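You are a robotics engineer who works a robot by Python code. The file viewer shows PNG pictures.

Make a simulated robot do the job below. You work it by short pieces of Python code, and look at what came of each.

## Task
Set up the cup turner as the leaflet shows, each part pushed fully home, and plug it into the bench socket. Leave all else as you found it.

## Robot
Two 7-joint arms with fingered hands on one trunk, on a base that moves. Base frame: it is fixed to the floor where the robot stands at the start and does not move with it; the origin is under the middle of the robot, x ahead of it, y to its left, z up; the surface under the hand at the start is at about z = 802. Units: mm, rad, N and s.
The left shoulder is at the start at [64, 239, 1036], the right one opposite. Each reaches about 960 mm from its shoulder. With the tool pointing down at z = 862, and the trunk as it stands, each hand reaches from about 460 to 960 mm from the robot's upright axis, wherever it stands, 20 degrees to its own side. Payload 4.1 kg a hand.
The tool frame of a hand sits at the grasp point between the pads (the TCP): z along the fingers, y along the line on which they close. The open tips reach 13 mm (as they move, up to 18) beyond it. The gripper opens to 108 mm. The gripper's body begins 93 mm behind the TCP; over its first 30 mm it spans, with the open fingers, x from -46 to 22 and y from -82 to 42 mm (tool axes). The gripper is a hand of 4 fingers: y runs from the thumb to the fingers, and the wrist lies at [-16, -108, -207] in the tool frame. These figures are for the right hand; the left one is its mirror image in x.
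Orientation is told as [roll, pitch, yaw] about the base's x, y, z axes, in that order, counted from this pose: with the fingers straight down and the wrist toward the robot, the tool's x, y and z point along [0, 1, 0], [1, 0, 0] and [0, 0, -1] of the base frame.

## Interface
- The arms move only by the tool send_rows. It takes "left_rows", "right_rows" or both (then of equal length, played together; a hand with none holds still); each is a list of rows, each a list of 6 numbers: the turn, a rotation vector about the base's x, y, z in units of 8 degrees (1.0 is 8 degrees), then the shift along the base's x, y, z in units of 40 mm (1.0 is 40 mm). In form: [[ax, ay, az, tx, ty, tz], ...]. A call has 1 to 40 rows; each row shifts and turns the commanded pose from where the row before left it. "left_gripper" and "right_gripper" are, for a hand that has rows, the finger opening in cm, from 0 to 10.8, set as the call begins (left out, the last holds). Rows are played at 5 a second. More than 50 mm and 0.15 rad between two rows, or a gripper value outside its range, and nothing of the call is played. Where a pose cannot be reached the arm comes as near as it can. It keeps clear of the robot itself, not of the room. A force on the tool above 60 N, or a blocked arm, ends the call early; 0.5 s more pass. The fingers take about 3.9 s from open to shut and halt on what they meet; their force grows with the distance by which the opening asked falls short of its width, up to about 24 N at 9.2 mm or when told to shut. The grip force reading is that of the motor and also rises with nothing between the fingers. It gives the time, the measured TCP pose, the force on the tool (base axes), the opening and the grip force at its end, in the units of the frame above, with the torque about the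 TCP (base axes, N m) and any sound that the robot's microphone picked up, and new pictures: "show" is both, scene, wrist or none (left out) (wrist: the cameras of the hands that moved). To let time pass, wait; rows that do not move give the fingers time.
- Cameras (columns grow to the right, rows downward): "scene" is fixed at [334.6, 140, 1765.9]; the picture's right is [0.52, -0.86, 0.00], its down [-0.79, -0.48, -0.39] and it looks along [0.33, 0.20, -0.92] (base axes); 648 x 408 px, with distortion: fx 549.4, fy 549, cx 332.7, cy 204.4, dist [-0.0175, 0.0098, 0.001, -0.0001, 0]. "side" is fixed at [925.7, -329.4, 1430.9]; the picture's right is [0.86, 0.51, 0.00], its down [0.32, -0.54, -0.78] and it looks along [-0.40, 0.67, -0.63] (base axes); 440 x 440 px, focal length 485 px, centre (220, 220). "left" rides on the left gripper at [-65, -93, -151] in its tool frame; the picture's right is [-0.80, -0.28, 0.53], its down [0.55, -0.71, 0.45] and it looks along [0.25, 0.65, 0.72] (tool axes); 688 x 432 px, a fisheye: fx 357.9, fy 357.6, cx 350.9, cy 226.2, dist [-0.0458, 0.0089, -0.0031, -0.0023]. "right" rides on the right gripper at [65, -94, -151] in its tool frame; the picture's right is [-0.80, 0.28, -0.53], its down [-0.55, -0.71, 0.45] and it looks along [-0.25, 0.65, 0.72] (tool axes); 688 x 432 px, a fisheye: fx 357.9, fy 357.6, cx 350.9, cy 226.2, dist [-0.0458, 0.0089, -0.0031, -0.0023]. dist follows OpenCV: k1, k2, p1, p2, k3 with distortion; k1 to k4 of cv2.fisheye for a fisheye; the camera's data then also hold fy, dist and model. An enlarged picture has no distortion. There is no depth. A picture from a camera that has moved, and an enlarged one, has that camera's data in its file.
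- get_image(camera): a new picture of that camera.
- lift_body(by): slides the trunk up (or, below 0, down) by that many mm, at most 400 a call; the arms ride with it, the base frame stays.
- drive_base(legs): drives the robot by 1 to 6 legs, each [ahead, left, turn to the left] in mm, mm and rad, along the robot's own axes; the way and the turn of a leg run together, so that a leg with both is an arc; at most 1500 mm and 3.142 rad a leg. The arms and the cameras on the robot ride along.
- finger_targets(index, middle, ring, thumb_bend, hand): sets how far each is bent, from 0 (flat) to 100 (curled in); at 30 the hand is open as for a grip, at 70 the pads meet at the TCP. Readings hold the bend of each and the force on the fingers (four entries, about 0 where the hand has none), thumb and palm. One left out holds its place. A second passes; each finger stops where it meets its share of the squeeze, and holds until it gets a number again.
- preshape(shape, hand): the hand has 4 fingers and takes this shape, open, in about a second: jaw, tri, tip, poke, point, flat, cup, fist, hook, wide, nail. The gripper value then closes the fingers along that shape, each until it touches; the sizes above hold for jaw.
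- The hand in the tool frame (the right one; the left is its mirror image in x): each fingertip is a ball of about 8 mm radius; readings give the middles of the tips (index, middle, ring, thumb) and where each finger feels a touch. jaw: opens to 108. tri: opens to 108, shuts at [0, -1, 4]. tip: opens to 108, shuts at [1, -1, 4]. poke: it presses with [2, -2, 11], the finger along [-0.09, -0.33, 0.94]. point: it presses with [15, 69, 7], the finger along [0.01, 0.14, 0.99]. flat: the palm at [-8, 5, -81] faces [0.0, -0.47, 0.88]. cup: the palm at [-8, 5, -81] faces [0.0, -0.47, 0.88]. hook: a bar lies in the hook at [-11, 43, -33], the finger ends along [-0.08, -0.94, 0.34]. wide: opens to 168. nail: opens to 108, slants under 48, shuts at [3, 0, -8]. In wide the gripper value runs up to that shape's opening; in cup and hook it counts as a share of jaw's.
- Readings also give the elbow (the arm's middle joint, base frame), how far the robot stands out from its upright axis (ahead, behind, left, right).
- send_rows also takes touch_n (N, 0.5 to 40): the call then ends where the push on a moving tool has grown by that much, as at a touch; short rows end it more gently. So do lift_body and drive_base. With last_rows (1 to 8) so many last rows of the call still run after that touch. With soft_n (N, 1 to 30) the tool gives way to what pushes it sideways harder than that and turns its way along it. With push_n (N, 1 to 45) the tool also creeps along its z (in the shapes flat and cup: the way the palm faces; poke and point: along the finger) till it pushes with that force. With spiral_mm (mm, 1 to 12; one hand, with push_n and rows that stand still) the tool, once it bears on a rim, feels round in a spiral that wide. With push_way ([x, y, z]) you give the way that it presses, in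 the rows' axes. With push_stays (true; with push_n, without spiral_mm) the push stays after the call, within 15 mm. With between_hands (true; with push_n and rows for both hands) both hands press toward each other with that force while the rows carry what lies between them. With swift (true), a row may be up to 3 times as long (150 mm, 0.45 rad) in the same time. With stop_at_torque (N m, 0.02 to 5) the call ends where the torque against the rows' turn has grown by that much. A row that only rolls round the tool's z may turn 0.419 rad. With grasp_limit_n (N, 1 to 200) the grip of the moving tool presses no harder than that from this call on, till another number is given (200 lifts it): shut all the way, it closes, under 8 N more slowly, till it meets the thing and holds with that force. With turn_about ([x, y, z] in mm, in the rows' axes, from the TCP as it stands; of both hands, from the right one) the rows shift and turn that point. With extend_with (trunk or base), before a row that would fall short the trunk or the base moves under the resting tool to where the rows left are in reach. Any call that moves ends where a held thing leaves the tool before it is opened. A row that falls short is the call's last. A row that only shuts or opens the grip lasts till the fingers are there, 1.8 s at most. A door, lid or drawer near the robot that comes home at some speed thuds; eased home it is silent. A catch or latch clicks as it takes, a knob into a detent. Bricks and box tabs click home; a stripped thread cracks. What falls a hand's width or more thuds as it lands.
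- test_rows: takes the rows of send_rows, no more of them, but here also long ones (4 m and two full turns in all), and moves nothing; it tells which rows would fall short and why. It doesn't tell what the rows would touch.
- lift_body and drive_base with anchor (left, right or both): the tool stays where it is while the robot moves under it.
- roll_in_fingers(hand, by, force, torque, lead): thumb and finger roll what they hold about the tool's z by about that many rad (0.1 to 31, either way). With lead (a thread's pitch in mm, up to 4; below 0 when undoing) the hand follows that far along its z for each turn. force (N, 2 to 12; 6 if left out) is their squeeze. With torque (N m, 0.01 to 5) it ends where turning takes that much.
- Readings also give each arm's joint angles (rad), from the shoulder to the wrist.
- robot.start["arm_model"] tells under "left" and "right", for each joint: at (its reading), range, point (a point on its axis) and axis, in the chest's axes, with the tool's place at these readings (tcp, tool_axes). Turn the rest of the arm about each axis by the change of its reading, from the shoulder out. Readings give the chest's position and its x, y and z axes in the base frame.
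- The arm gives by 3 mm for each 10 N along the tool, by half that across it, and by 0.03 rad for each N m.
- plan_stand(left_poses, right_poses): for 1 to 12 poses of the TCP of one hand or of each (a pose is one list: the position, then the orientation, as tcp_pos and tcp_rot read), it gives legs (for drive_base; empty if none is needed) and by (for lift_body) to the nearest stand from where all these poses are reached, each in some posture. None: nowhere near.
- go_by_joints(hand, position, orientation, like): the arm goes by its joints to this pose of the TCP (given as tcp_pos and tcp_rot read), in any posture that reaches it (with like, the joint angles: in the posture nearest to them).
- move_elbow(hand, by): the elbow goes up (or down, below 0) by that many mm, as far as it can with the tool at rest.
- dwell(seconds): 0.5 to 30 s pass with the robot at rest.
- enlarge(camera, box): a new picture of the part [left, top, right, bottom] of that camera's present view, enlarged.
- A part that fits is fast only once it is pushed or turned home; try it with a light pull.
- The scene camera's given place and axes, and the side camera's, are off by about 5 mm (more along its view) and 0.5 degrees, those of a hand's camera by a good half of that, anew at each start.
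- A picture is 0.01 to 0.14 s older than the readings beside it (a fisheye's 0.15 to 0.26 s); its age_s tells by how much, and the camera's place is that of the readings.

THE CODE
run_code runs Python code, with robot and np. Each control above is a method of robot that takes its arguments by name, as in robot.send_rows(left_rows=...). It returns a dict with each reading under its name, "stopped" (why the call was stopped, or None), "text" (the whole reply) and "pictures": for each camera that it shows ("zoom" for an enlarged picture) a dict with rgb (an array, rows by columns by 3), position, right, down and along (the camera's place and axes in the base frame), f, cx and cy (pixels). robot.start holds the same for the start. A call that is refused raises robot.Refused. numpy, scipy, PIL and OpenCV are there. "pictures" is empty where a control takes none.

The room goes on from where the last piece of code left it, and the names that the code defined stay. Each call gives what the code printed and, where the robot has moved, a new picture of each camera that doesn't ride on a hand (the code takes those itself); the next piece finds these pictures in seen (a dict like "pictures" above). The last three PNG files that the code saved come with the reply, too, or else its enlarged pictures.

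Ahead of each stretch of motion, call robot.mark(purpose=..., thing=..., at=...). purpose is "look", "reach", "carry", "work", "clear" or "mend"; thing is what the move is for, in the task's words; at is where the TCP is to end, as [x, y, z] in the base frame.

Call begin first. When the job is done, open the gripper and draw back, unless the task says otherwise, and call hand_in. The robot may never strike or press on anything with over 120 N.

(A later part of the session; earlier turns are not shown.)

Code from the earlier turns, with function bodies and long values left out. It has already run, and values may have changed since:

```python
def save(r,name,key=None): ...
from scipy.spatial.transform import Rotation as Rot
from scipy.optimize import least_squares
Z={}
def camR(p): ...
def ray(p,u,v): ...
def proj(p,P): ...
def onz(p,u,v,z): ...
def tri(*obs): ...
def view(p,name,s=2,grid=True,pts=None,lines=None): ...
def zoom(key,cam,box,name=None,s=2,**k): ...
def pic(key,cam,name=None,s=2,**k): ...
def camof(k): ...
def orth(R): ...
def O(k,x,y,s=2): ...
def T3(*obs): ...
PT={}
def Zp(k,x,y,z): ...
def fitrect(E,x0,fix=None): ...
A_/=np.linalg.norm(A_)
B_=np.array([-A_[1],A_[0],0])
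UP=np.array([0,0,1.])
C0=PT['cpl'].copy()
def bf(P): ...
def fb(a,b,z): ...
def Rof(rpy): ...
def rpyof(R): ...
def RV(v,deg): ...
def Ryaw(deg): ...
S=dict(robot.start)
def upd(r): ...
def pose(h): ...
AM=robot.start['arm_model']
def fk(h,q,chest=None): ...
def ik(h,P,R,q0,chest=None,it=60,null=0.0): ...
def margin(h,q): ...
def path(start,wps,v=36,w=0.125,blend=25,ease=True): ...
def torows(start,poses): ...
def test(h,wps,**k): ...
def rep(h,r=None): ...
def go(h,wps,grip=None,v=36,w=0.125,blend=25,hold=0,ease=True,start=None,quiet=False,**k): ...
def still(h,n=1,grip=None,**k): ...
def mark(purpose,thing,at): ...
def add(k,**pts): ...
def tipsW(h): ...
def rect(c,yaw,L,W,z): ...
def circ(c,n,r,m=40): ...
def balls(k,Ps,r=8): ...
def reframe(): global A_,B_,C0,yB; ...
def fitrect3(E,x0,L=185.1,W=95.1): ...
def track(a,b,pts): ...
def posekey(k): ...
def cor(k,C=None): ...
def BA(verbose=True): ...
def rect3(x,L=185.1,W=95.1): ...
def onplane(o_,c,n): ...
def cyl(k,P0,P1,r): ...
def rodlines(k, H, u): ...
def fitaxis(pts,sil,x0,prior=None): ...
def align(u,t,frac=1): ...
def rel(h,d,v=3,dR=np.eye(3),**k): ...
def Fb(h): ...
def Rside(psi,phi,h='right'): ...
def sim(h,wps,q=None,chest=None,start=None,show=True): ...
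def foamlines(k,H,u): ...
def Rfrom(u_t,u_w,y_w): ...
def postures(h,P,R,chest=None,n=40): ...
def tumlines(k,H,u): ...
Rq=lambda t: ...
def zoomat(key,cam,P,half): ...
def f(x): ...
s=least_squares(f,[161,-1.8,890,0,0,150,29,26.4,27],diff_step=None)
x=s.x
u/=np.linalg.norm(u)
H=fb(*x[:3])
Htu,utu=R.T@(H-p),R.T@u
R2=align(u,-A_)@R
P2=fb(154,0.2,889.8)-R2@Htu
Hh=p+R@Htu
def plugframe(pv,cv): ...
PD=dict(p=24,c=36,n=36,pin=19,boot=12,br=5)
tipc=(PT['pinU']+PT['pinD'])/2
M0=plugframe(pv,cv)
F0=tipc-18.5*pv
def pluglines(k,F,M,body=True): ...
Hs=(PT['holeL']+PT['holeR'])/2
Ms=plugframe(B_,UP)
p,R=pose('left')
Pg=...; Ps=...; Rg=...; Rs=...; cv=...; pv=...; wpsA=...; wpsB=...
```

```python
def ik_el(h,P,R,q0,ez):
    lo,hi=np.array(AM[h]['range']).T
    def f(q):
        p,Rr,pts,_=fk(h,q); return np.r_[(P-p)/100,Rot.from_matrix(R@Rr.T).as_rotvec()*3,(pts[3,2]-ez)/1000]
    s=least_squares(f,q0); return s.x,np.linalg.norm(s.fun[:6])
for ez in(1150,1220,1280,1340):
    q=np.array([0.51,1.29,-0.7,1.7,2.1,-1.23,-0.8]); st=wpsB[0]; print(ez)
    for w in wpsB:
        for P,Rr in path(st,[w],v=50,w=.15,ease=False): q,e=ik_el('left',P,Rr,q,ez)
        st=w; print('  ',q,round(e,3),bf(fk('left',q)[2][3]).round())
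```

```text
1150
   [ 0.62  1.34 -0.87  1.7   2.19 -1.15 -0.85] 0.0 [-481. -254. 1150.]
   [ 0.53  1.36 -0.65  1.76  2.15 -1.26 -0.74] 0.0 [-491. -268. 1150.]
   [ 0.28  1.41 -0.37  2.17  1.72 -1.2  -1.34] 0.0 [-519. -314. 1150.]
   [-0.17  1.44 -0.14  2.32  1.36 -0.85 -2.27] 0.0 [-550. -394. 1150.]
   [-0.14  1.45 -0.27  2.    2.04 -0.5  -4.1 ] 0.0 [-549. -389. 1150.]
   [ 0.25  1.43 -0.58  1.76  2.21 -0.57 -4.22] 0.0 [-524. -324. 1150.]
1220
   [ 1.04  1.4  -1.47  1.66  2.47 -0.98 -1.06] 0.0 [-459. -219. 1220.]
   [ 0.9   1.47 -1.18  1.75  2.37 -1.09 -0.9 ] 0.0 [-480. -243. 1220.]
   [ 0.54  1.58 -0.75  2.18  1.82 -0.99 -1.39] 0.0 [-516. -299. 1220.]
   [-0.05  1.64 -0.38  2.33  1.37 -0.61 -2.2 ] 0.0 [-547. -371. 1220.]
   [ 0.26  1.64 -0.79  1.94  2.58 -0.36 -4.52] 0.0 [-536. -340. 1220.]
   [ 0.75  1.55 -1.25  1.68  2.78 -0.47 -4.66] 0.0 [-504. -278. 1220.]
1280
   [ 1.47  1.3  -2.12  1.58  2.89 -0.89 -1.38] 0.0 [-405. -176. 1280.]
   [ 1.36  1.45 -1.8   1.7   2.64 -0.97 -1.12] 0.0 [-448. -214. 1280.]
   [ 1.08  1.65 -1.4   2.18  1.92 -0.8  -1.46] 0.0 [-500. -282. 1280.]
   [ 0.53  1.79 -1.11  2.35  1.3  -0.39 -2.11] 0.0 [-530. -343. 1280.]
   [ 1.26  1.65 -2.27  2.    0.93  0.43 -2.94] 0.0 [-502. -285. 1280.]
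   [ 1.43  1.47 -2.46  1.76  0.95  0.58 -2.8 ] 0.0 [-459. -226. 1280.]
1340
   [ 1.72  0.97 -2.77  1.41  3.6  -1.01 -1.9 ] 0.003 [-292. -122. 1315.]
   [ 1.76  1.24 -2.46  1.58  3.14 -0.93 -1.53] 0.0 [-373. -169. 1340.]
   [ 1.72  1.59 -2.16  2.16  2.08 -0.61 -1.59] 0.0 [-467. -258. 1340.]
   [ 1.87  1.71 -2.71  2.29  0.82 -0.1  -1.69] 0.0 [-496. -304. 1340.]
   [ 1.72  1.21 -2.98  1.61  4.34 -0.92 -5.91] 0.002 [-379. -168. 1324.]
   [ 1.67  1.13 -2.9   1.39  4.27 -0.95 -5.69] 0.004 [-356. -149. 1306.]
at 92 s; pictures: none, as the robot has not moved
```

```python
def ik2(h,P,R,q0,it=40,lam=2e-3):
    q=np.array(q0,float); lo,hi=np.array(AM[h]['range']).T
    for _ in range(it):
        p,Rr,pts,axs=fk(h,q)
        e=np.r_[(P-p)/300,Rot.from_matrix(R@Rr.T).as_rotvec()]
        if np.linalg.norm(e)<1e-3: break
        J=np.r_[np.cross(axs,p-pts).T/300,axs.T]
        dq=J.T@np.linalg.solve(J@J.T+lam*np.eye(6),e)
        bad=((q+dq<lo)|(q+dq>hi))
        if bad.any(): J[:,bad]=0; dq=J.T@np.linalg.solve(J@J.T+lam*np.eye(6),e)
        q=np.clip(q+dq*min(1,.2/abs(dq).max()),lo,hi)
    return q,np.linalg.norm(e)
def simfine(h,st,wps,q,every=3):
    tot=0
    for i,(P,Rr) in enumerate(path(st,wps,v=20,w=.11,blend=10)):
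        qn,e=ik2(h,P,Rr,q); d=abs(qn-q).max(); tot+=np.linalg.norm(qn-q); q=qn
        if every and (i%every==0 or d>.3): print('  ',i,q,round(e,3),round(d,2),bf(fk(h,q)[2][3]).round())
    print('  end',q,round(e,3),'len',round(tot,2)); return q
qA=np.array([0.53,1.36,-0.65,1.76,2.15,-1.26,-0.74])
print('plain'); simfine('left',wpsB[1],wpsB[2:],qA)
for ez in (1150,1200):
  qB,_=ik_el('left',Ps-75*B_,Rs,[-0.14,1.45,-0.27,2.,-1.1,0.5,-0.96],ez); print(qB)
  for pw in (1,2):
    W=[]
    for t in np.linspace(0,1,9)[1:]:
        qq=qA+(qB-qA)*t; 
        Rr=fk('left',qq)[1]; P=wpsB[1][0]+(Ps-75*B_-wpsB[1][0])*t**pw+[0,0,15*np.sin(np.pi*t)]
        W.append((P,Rr)); M=Rr@Rg.T@M0
        if ez==1150 and pw==1: print(round(t,2),bf(fk('left',qq)[0]).round(),'cord',np.array([M[:,1]@A_,M[:,1]@B_,M[2,1]]),'pins',np.array([M[:,0]@A_,M[:,0]@B_,M[2,0]]))
    simfine('left',wpsB[1],W+[wpsB[-1]],qA,every=6)
```

```text
plain
   0 [ 0.53  1.36 -0.65  1.78  2.14 -1.26 -0.77] 0.0 0.03 [-492. -268. 1151.]
   3 [ 0.52  1.4  -0.62  1.91  2.03 -1.23 -0.95] 0.0 0.06 [-499. -275. 1162.]
   6 [ 0.48  1.45 -0.6   2.03  1.92 -1.18 -1.14] 0.0 0.06 [-508. -287. 1175.]
   9 [ 0.42  1.51 -0.57  2.16  1.8  -1.09 -1.34] 0.0 0.07 [-518. -304. 1190.]
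   12 [ 0.33  1.56 -0.55  2.25  1.67 -0.97 -1.56] 0.0 0.08 [-528. -321. 1204.]
   15 [ 0.22  1.62 -0.54  2.31  1.53 -0.81 -1.8 ] 0.0 0.08 [-536. -340. 1220.]
   18 [ 0.1   1.68 -0.54  2.34  1.4  -0.62 -2.06] 0.0 0.09 [-541. -356. 1237.]
   21 [ 0.01  1.7  -0.56  2.31  1.32 -0.43 -2.36] 0.0 0.11 [-544. -366. 1242.]
   24 [ 0.01  1.7  -0.62  2.25  1.4  -0.27 -2.8 ] 0.001 0.18 [-545. -367. 1238.]
   25 [ 0.37  1.75 -1.06  2.24  1.5  -0.13 -2.99] 0.002 0.44 [-535. -347. 1262.]
   26 [ 1.07  1.75 -1.95  2.18  1.07  0.12 -2.72] 0.001 0.89 [-519. -320. 1285.]
   27 [ 1.09  1.73 -2.01  2.13  0.97  0.2  -2.74] 0.0 0.1 [-517. -314. 1282.]
   30 [ 1.08  1.66 -2.06  1.96  0.79  0.41 -2.81] 0.0 0.06 [-509. -293. 1266.]
   33 [ 1.17  1.55 -2.12  1.76  0.71  0.49 -2.63] 0.0 0.07 [-487. -256. 1255.]
  end [ 1.18  1.53 -2.13  1.74  0.7   0.5  -2.61] 0.0 len 5.53
[-0.06  1.47 -0.61  1.73 -0.44  0.49 -1.75]
0.12 [-274.    6.  839.] cord [-0.98 -0.14  0.1 ] pins [ 0.09 -0.92 -0.38]
0.25 [-332.   73.  831.] cord [-0.97 -0.12  0.23] pins [-0.07 -0.72 -0.69]
0.38 [-373.  126.  853.] cord [-0.92 -0.06  0.38] pins [-0.32 -0.42 -0.85]
0.5 [-384.  159.  891.] cord [-0.83 -0.    0.56] pins [-0.56 -0.05 -0.83]
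0.62 [-363.  164.  927.] cord [-0.67  0.05  0.74] pins [-0.69  0.34 -0.64]
0.75 [-318.  137.  943.] cord [-0.46  0.07  0.89] pins [-0.63  0.68 -0.38]
0.88 [-267.   78.  930.] cord [-0.23  0.05  0.97] pins [-0.38  0.91 -0.13]
1.0 [-233.  -10.  889.] cord [ 0. -0.  1.] pins [ 0.  1. -0.]
   0 [ 0.52  1.38 -0.65  1.81  2.12 -1.22 -0.73] 0.0 0.05 [-496. -272. 1156.]
   6 [ 0.39  1.58 -0.71  2.29  1.32 -0.8  -0.39] 0.0 0.18 [-526. -317. 1209.]
   12 [ 0.15  1.51 -0.74  2.43  0.36 -0.86 -0.29] 0.0 0.13 [-536. -345. 1167.]
   18 [-0.05  1.45 -0.76  2.32 -0.29 -0.7  -0.52] 0.0 0.1 [-544. -381. 1137.]
   24 [-0.27  1.38 -0.49  2.03 -0.89 -0.19 -0.62] 0.0 0.11 [-552. -425. 1119.]
   30 [-0.29  1.16 -0.14  1.75 -1.03  0.56 -1.13] 0.0 0.1 [-533. -448. 1053.]
   36 [ 0.05  1.15 -0.27  1.42 -1.03  0.87 -1.35] 0.0 0.07 [-505. -361. 1043.]
  end [ 0.07  1.14 -0.27  1.39 -1.03  0.88 -1.36] 0.0 len 5.76
   0 [ 0.52  1.38 -0.65  1.82  2.12 -1.22 -0.73] 0.0 0.06 [-496. -273. 1157.]
   6 [ 0.38  1.59 -0.71  2.32  1.28 -0.79 -0.36] 0.0 0.19 [-527. -320. 1211.]
   12 [ 0.14  1.5  -0.75  2.47  0.32 -0.88 -0.27] 0.0 0.12 [-537. -348. 1164.]
   18 [-0.06  1.45 -0.78  2.35 -0.33 -0.73 -0.51] 0.0 0.1 [-545. -383. 1137.]
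   24 [-0.27  1.4  -0.52  2.05 -0.95 -0.23 -0.55] 0.001 0.11 [-553. -423. 1127.]
   30 [-0.3   1.13 -0.1   1.75 -1.09  0.59 -1.1 ] 0.0 0.1 [-530. -454. 1044.]
   36 [ 0.04  1.12 -0.23  1.41 -1.07  0.9  -1.34] 0.0 0.07 [-502. -363. 1036.]
  end [ 0.06  1.11 -0.24  1.39 -1.07  0.91 -1.34] 0.0 len 5.99
[ 0.18  1.61 -1.01  1.84  0.06  0.38 -2.18]
   0 [ 0.53  1.38 -0.65  1.81  2.12 -1.22 -0.74] 0.0 0.05 [-495. -272. 1156.]
   6 [ 0.42  1.56 -0.7   2.26  1.44 -0.85 -0.58] 0.0 0.15 [-523. -312. 1206.]
   12 [ 0.23  1.56 -0.75  2.43  0.63 -0.81 -0.6 ] 0.0 0.11 [-534. -337. 1189.]
   18 [ 0.01  1.54 -0.76  2.35  0.03 -0.62 -0.88] 0.0 0.09 [-546. -369. 1176.]
   24 [-0.19  1.52 -0.6   2.08 -0.42 -0.14 -1.14] 0.0 0.1 [-554. -399. 1168.]
   30 [-0.15  1.41 -0.47  1.73 -0.61  0.49 -1.56] 0.0 0.1 [-547. -396. 1129.]
  end [ 0.16  1.33 -0.62  1.45 -0.66  0.68 -1.56] 0.0 len 4.84
   0 [ 0.52  1.38 -0.65  1.81  2.12 -1.22 -0.73] 0.0 0.05 [-496. -272. 1156.]
   6 [ 0.4   1.57 -0.7   2.29  1.41 -0.84 -0.55] 0.0 0.16 [-525. -315. 1208.]
   12 [ 0.2   1.56 -0.75  2.46  0.58 -0.83 -0.56] 0.0 0.11 [-536. -340. 1188.]
   18 [-0.01  1.54 -0.78  2.38 -0.02 -0.64 -0.85] 0.0 0.09 [-547. -372. 1175.]
   24 [-0.21  1.52 -0.6   2.1  -0.48 -0.15 -1.08] 0.0 0.1 [-555. -402. 1170.]
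   30 [-0.16  1.39 -0.43  1.72 -0.66  0.51 -1.52] 0.0 0.11 [-547. -400. 1123.]
  end [ 0.15  1.31 -0.58  1.44 -0.7   0.7  -1.53] 0.0 len 4.98
at 92 s; pictures: none, as the robot has not moved
```

```python
p,R=pose('left')
mark('clear','tumbler',p-65*R[:,2])
still('left',1,grip=7.8)
mark('reach','plug',Pg)
go('left',wpsA,blend=25)
upd(robot.preshape(shape='tip',hand='left')); rep('left'); print(bf(S['left_elbow']))
zoomat('l_p1','left',F0+[0,0,20],130); zoomat('sc_p1','scene',F0+[0,0,40],70); zoom('sc_asm','scene',[350,230,550,355])
for k,n in(('l_p1','a.png'),('sc_p1','b.png')): view(cor(k),n,lines=pluglines(k,F0,M0)+balls(k,tipsW('left'),7))
view(Z['sc_asm'],'c.png',grid=False)
```

```text
left t 94.1 stop: None | pos [640.7  42.5 888.8] bf [157.01  -0.4  888.8 ] rpy [  19.25   31.74 -163.87] 
  F [0.1, -0.8, 0.3] T [-0.02, 0.02, -0.02] w 77.9 gf 0.1 ff [0.0, 0.0, 0.0, 0.1, 0.0, 0.0] 
  tips [[-8.0, 47.4, 3.8], [8.7, 47.3, 5.2], [28.4, 47.1, 0.6], [5.8, -47.5, 2.5]] q [1.014, 0.588, -0.942, 1.798, 1.316, -1.525, -1.794]
  > left_mean force: [-0.33, 0.62, -0.28]
  > right_mean force: [-0.03, 0.15, -0.01]
  > left joints allow a turn about the tool's z of: [2.967, -2.443]
left t 99.0 stop: None | pos [478.2 377.8 893.8] bf [-209.68  -66.47  893.8 ] rpy [-24.92   0.11 -68.58] 
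  F [-0.5, 0.1, 1.0] T [0.01, 0.04, 0.03] w 78.1 gf 0.1 ff [0.0, 0.0, 0.0, 0.0, 0.0, 0.0] 
  tips [[-8.2, 46.6, 4.5], [8.7, 47.3, 5.2], [28.4, 47.1, 0.6], [5.8, -47.5, 2.5]] q [0.429, 1.283, -0.442, 1.796, 2.061, -1.37, -0.649]
  > left joints allow a turn about the tool's z of: [2.443, -3.316]
left t 99.9 stop: None | pos [478.3 377.8 893.9] bf [-209.66  -66.37  893.9 ] rpy [-24.92   0.   -68.58] 
  F [0.2, -0.5, -0.6] T [0.04, -0.02, -0.04] w 106.8 gf 0.0 ff [0.0, 0.0, 0.1, 0.0, 0.1, 0.0] 
  tips [[0.3, 61.8, 3.2], [9.7, -3.8, -50.0], [27.8, -8.5, -57.4], [6.6, -61.3, 2.0]] q [0.429, 1.283, -0.442, 1.798, 2.061, -1.37, -0.649]
[-493.   -274.58 1120.7 ]
at 100 s; pictures: scene, side, a.png, b.png, c.png
```

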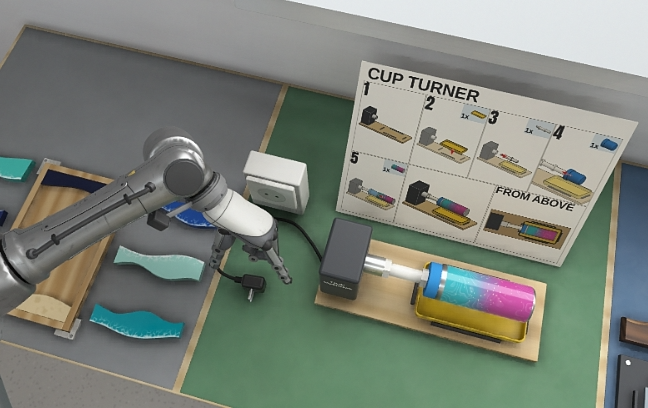

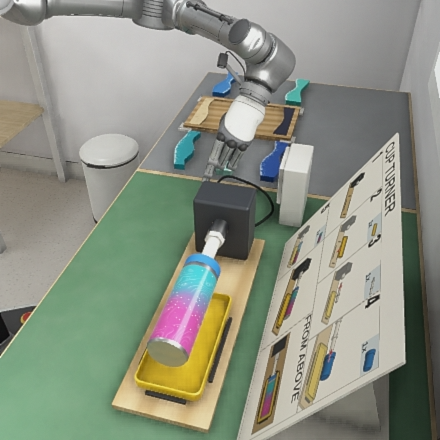

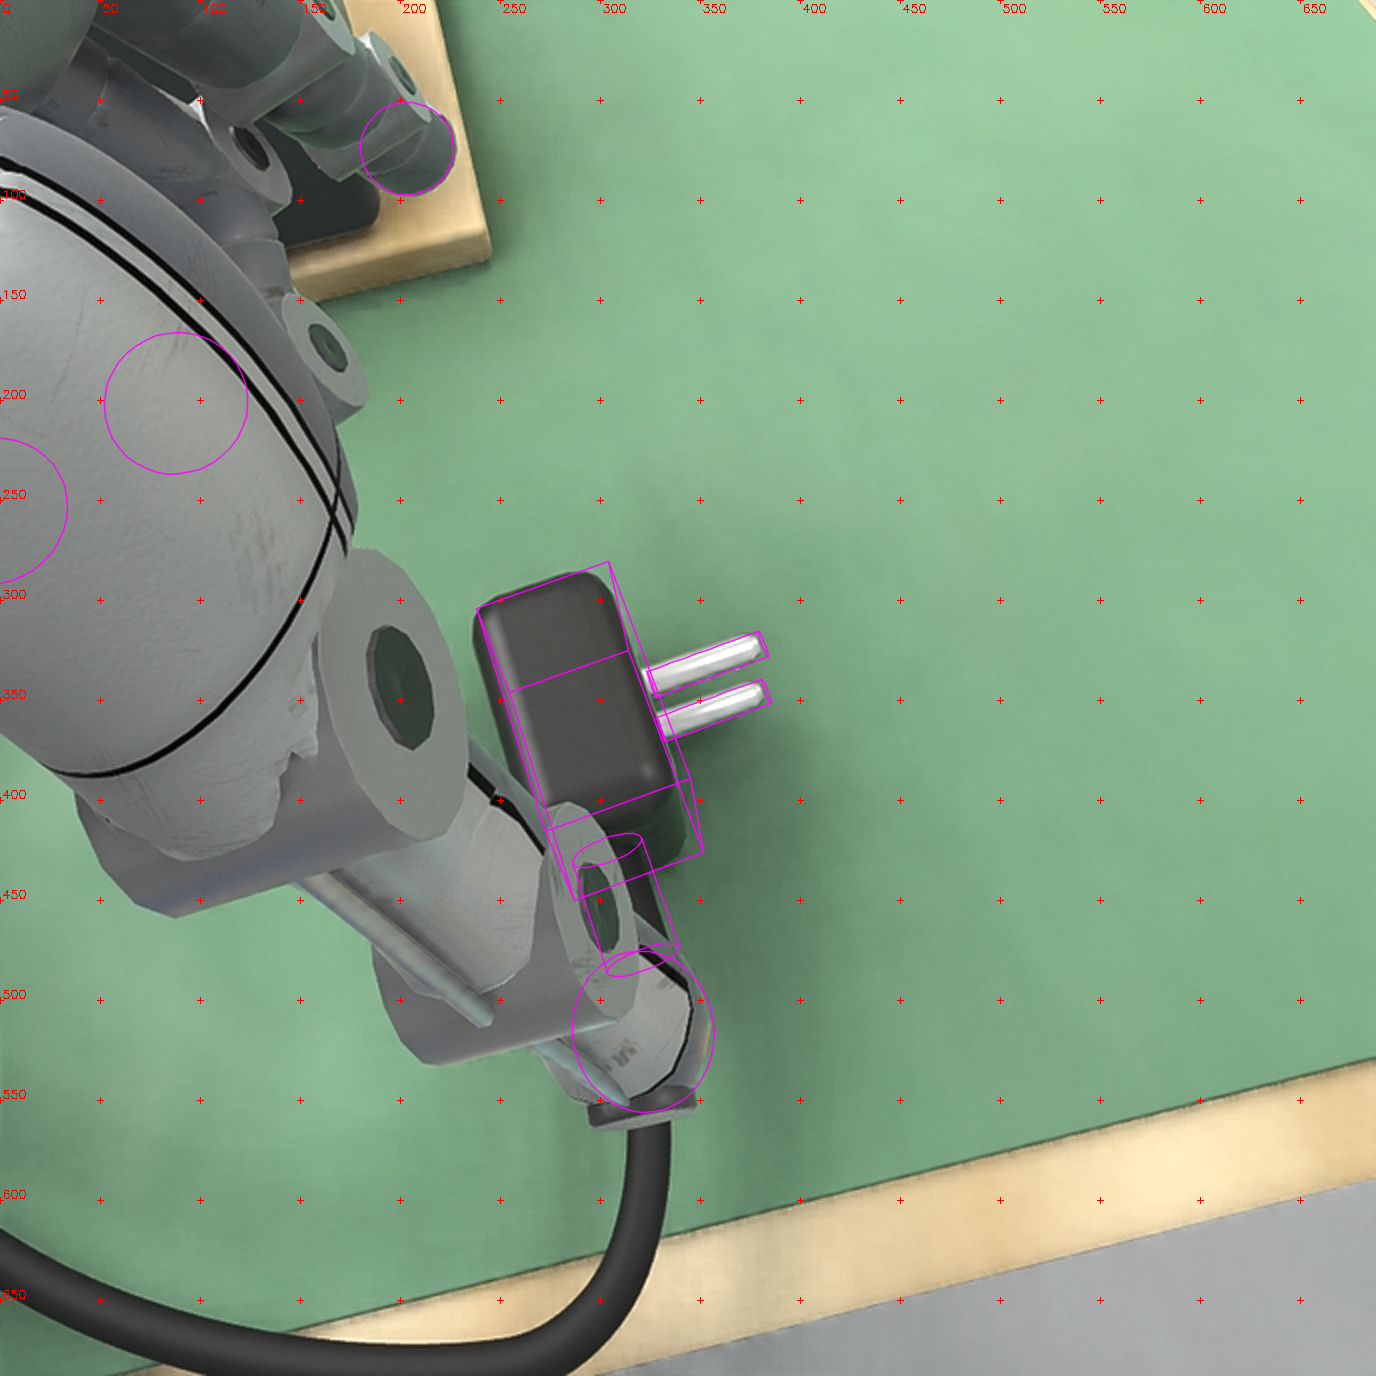

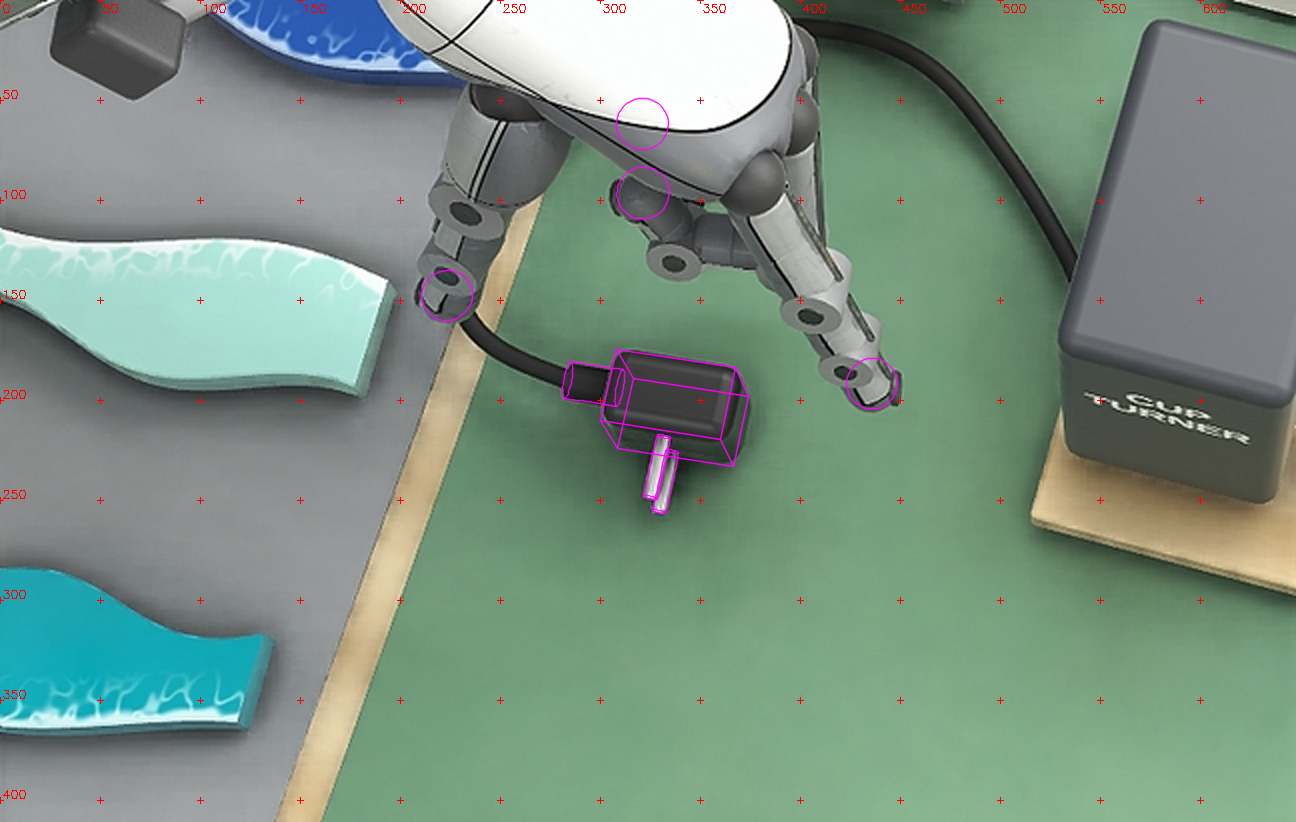

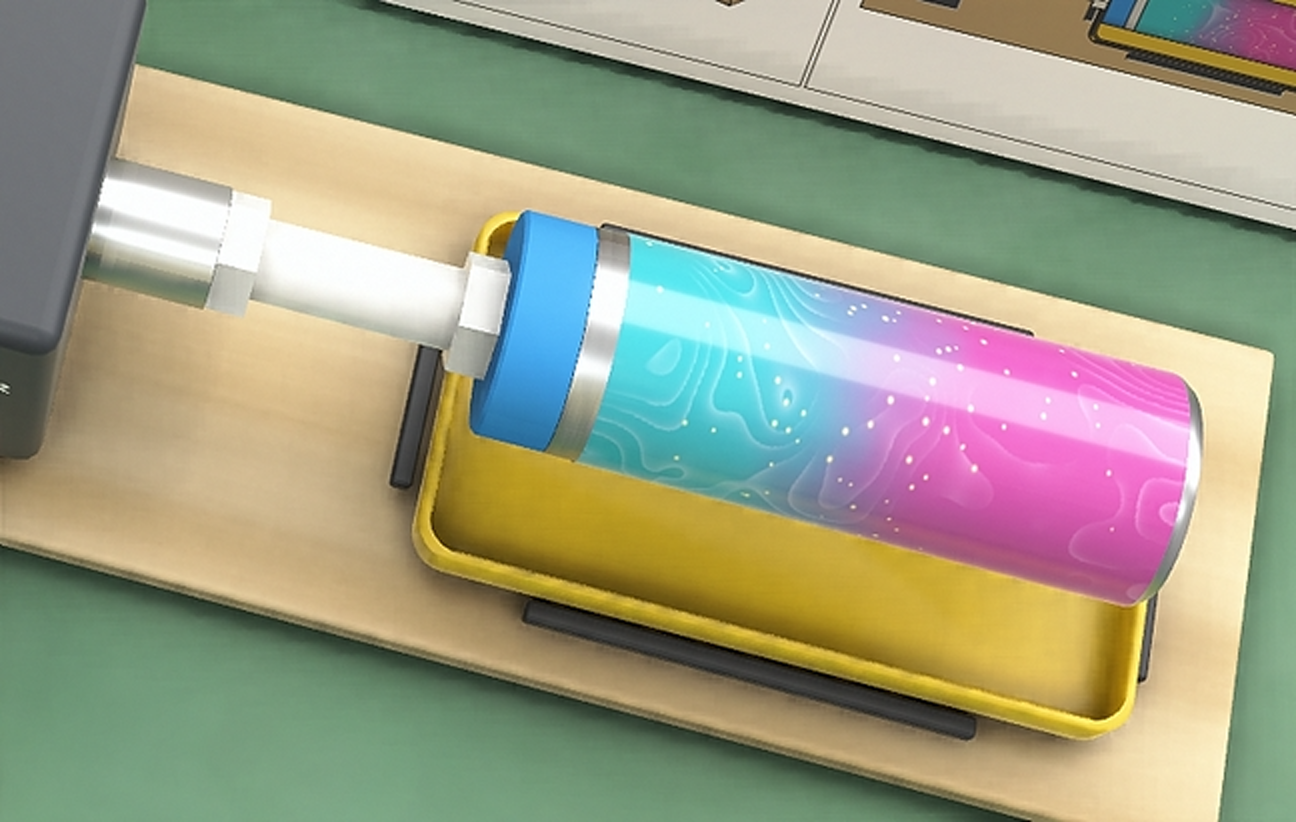

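```python
pv,cv,nv=M0.T; F0=F0-0.5*pv
Pg=F0-9.5*pv+11.8*nv-Rg@[0.8,0,3.4]
mark('reach','plug',Pg)
r=go('left',[(Pg+[0,0,22],Rg),(Pg,Rg)],grip=4.6,v=9,blend=5,touch_n=4)
print((tipsW('left')-F0)@M0)
zoomat('l_p2','left',F0+[0,0,10],85); zoomat('sc_p2','scene',F0+[0,0,20],34)
for k,n in(('l_p2','a.png'),('sc_p2','b.png')): view(cor(k),n,lines=pluglines(k,F0,M0)+balls(k,tipsW('left')[[0,3]],7))
```

```text
left t 102.9 stop: None | pos [477.3 381.4 836.5] bf [-213.39  -66.36  836.5 ] rpy [-24.98   0.29 -68.53] 
  F [-2.1, 1.7, 3.4] T [0.12, 0.03, 0.04] w 47.8 gf 0.1 ff [0.1, 0.1, 0.1, 0.1, 3.6, 0.0] 
  tips [[0.5, 30.9, 4.2], [9.9, -4.2, -50.5], [27.5, -7.6, -59.8], [3.2, -34.2, 3.4]] q [0.391, 1.208, -0.485, 1.73, 1.984, -1.342, -0.723]
  > left_touch: [-, -, -, [9.2, -35.9, 12.4]]
  > left joints allow a turn about the tool's z of: [2.443, -3.316]
[[ -9.73 -30.8   13.17]
 [-41.45   3.98  58.96]
 [-61.34   7.31  59.97]
 [-12.7   34.29  13.08]]
at 103 s; pictures: scene, side, a.png, b.png
```

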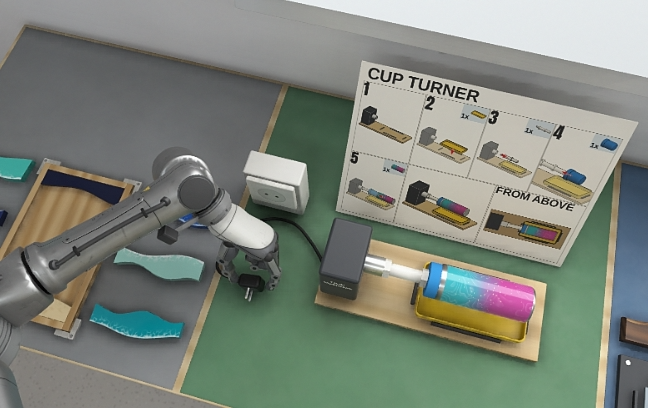

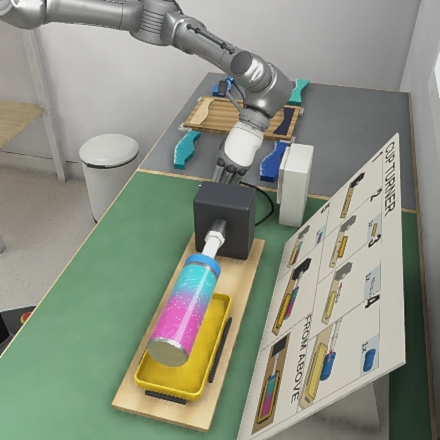

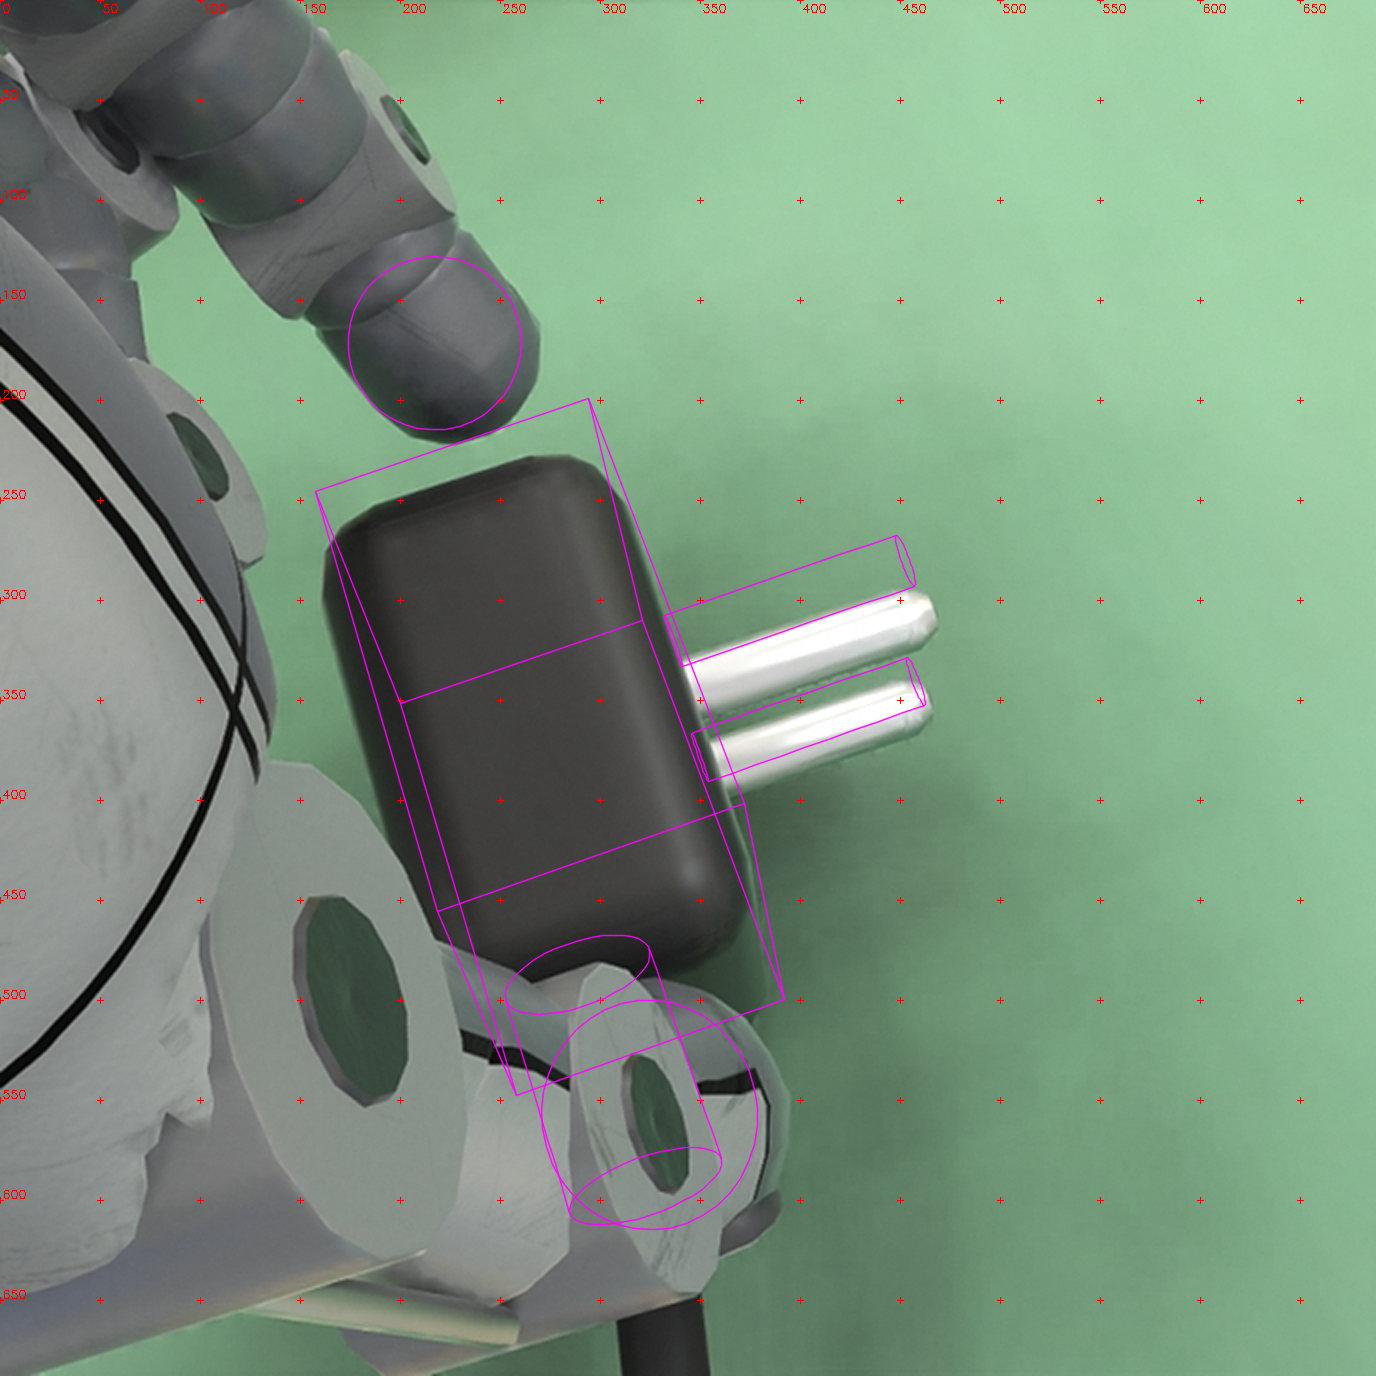

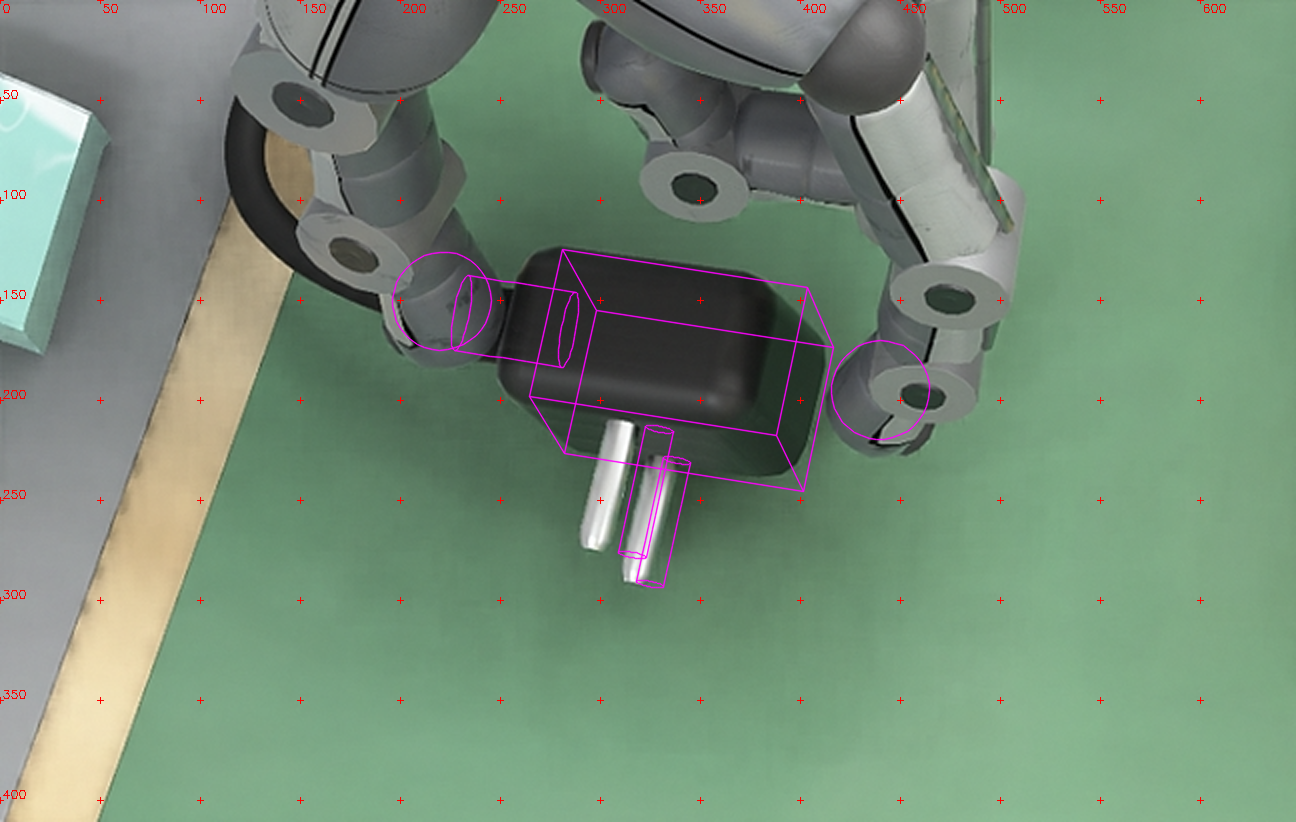

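```python
r=upd(robot.dwell(seconds=0.5)); rep('left',r)
zoomat('l_p3','left',F0+[0,0,10],85); zoomat('sc_p3','scene',F0+[0,0,20],34); zoomat('r_p3','right',F0+[0,0,20],36)
for k,n in(('l_p3','a.png'),('sc_p3','b.png'),('r_p3','c.png')): view(cor(k),n,lines=pluglines(k,F0,M0,False))
```

```text
left t 103.4 stop: None | pos [477.3 381.6 836.8] bf [-213.59  -66.31  836.8 ] rpy [-24.98   0.4  -68.47] 
  F [-1.1, 2.7, 3.1] T [0.16, 0.07, 0.07] w 46.9 gf 0.2 ff [0.1, 0.0, 0.1, 0.2, 4.6, 0.0] 
  tips [[0.5, 30.9, 4.2], [9.9, -4.2, -50.5], [27.5, -7.6, -59.8], [3.3, -32.8, 3.4]] q [0.393, 1.21, -0.485, 1.73, 1.983, -1.342, -0.721]
  > left_mean force: [-1.53, 1.37, 3.16]
  > left_touch: [-, -, -, [8.7, -36.4, 11.4]]
  > right_mean force: [0.1, 0.09, -0.03]
at 103 s; pictures: scene, side, a.png, b.png, c.png
```

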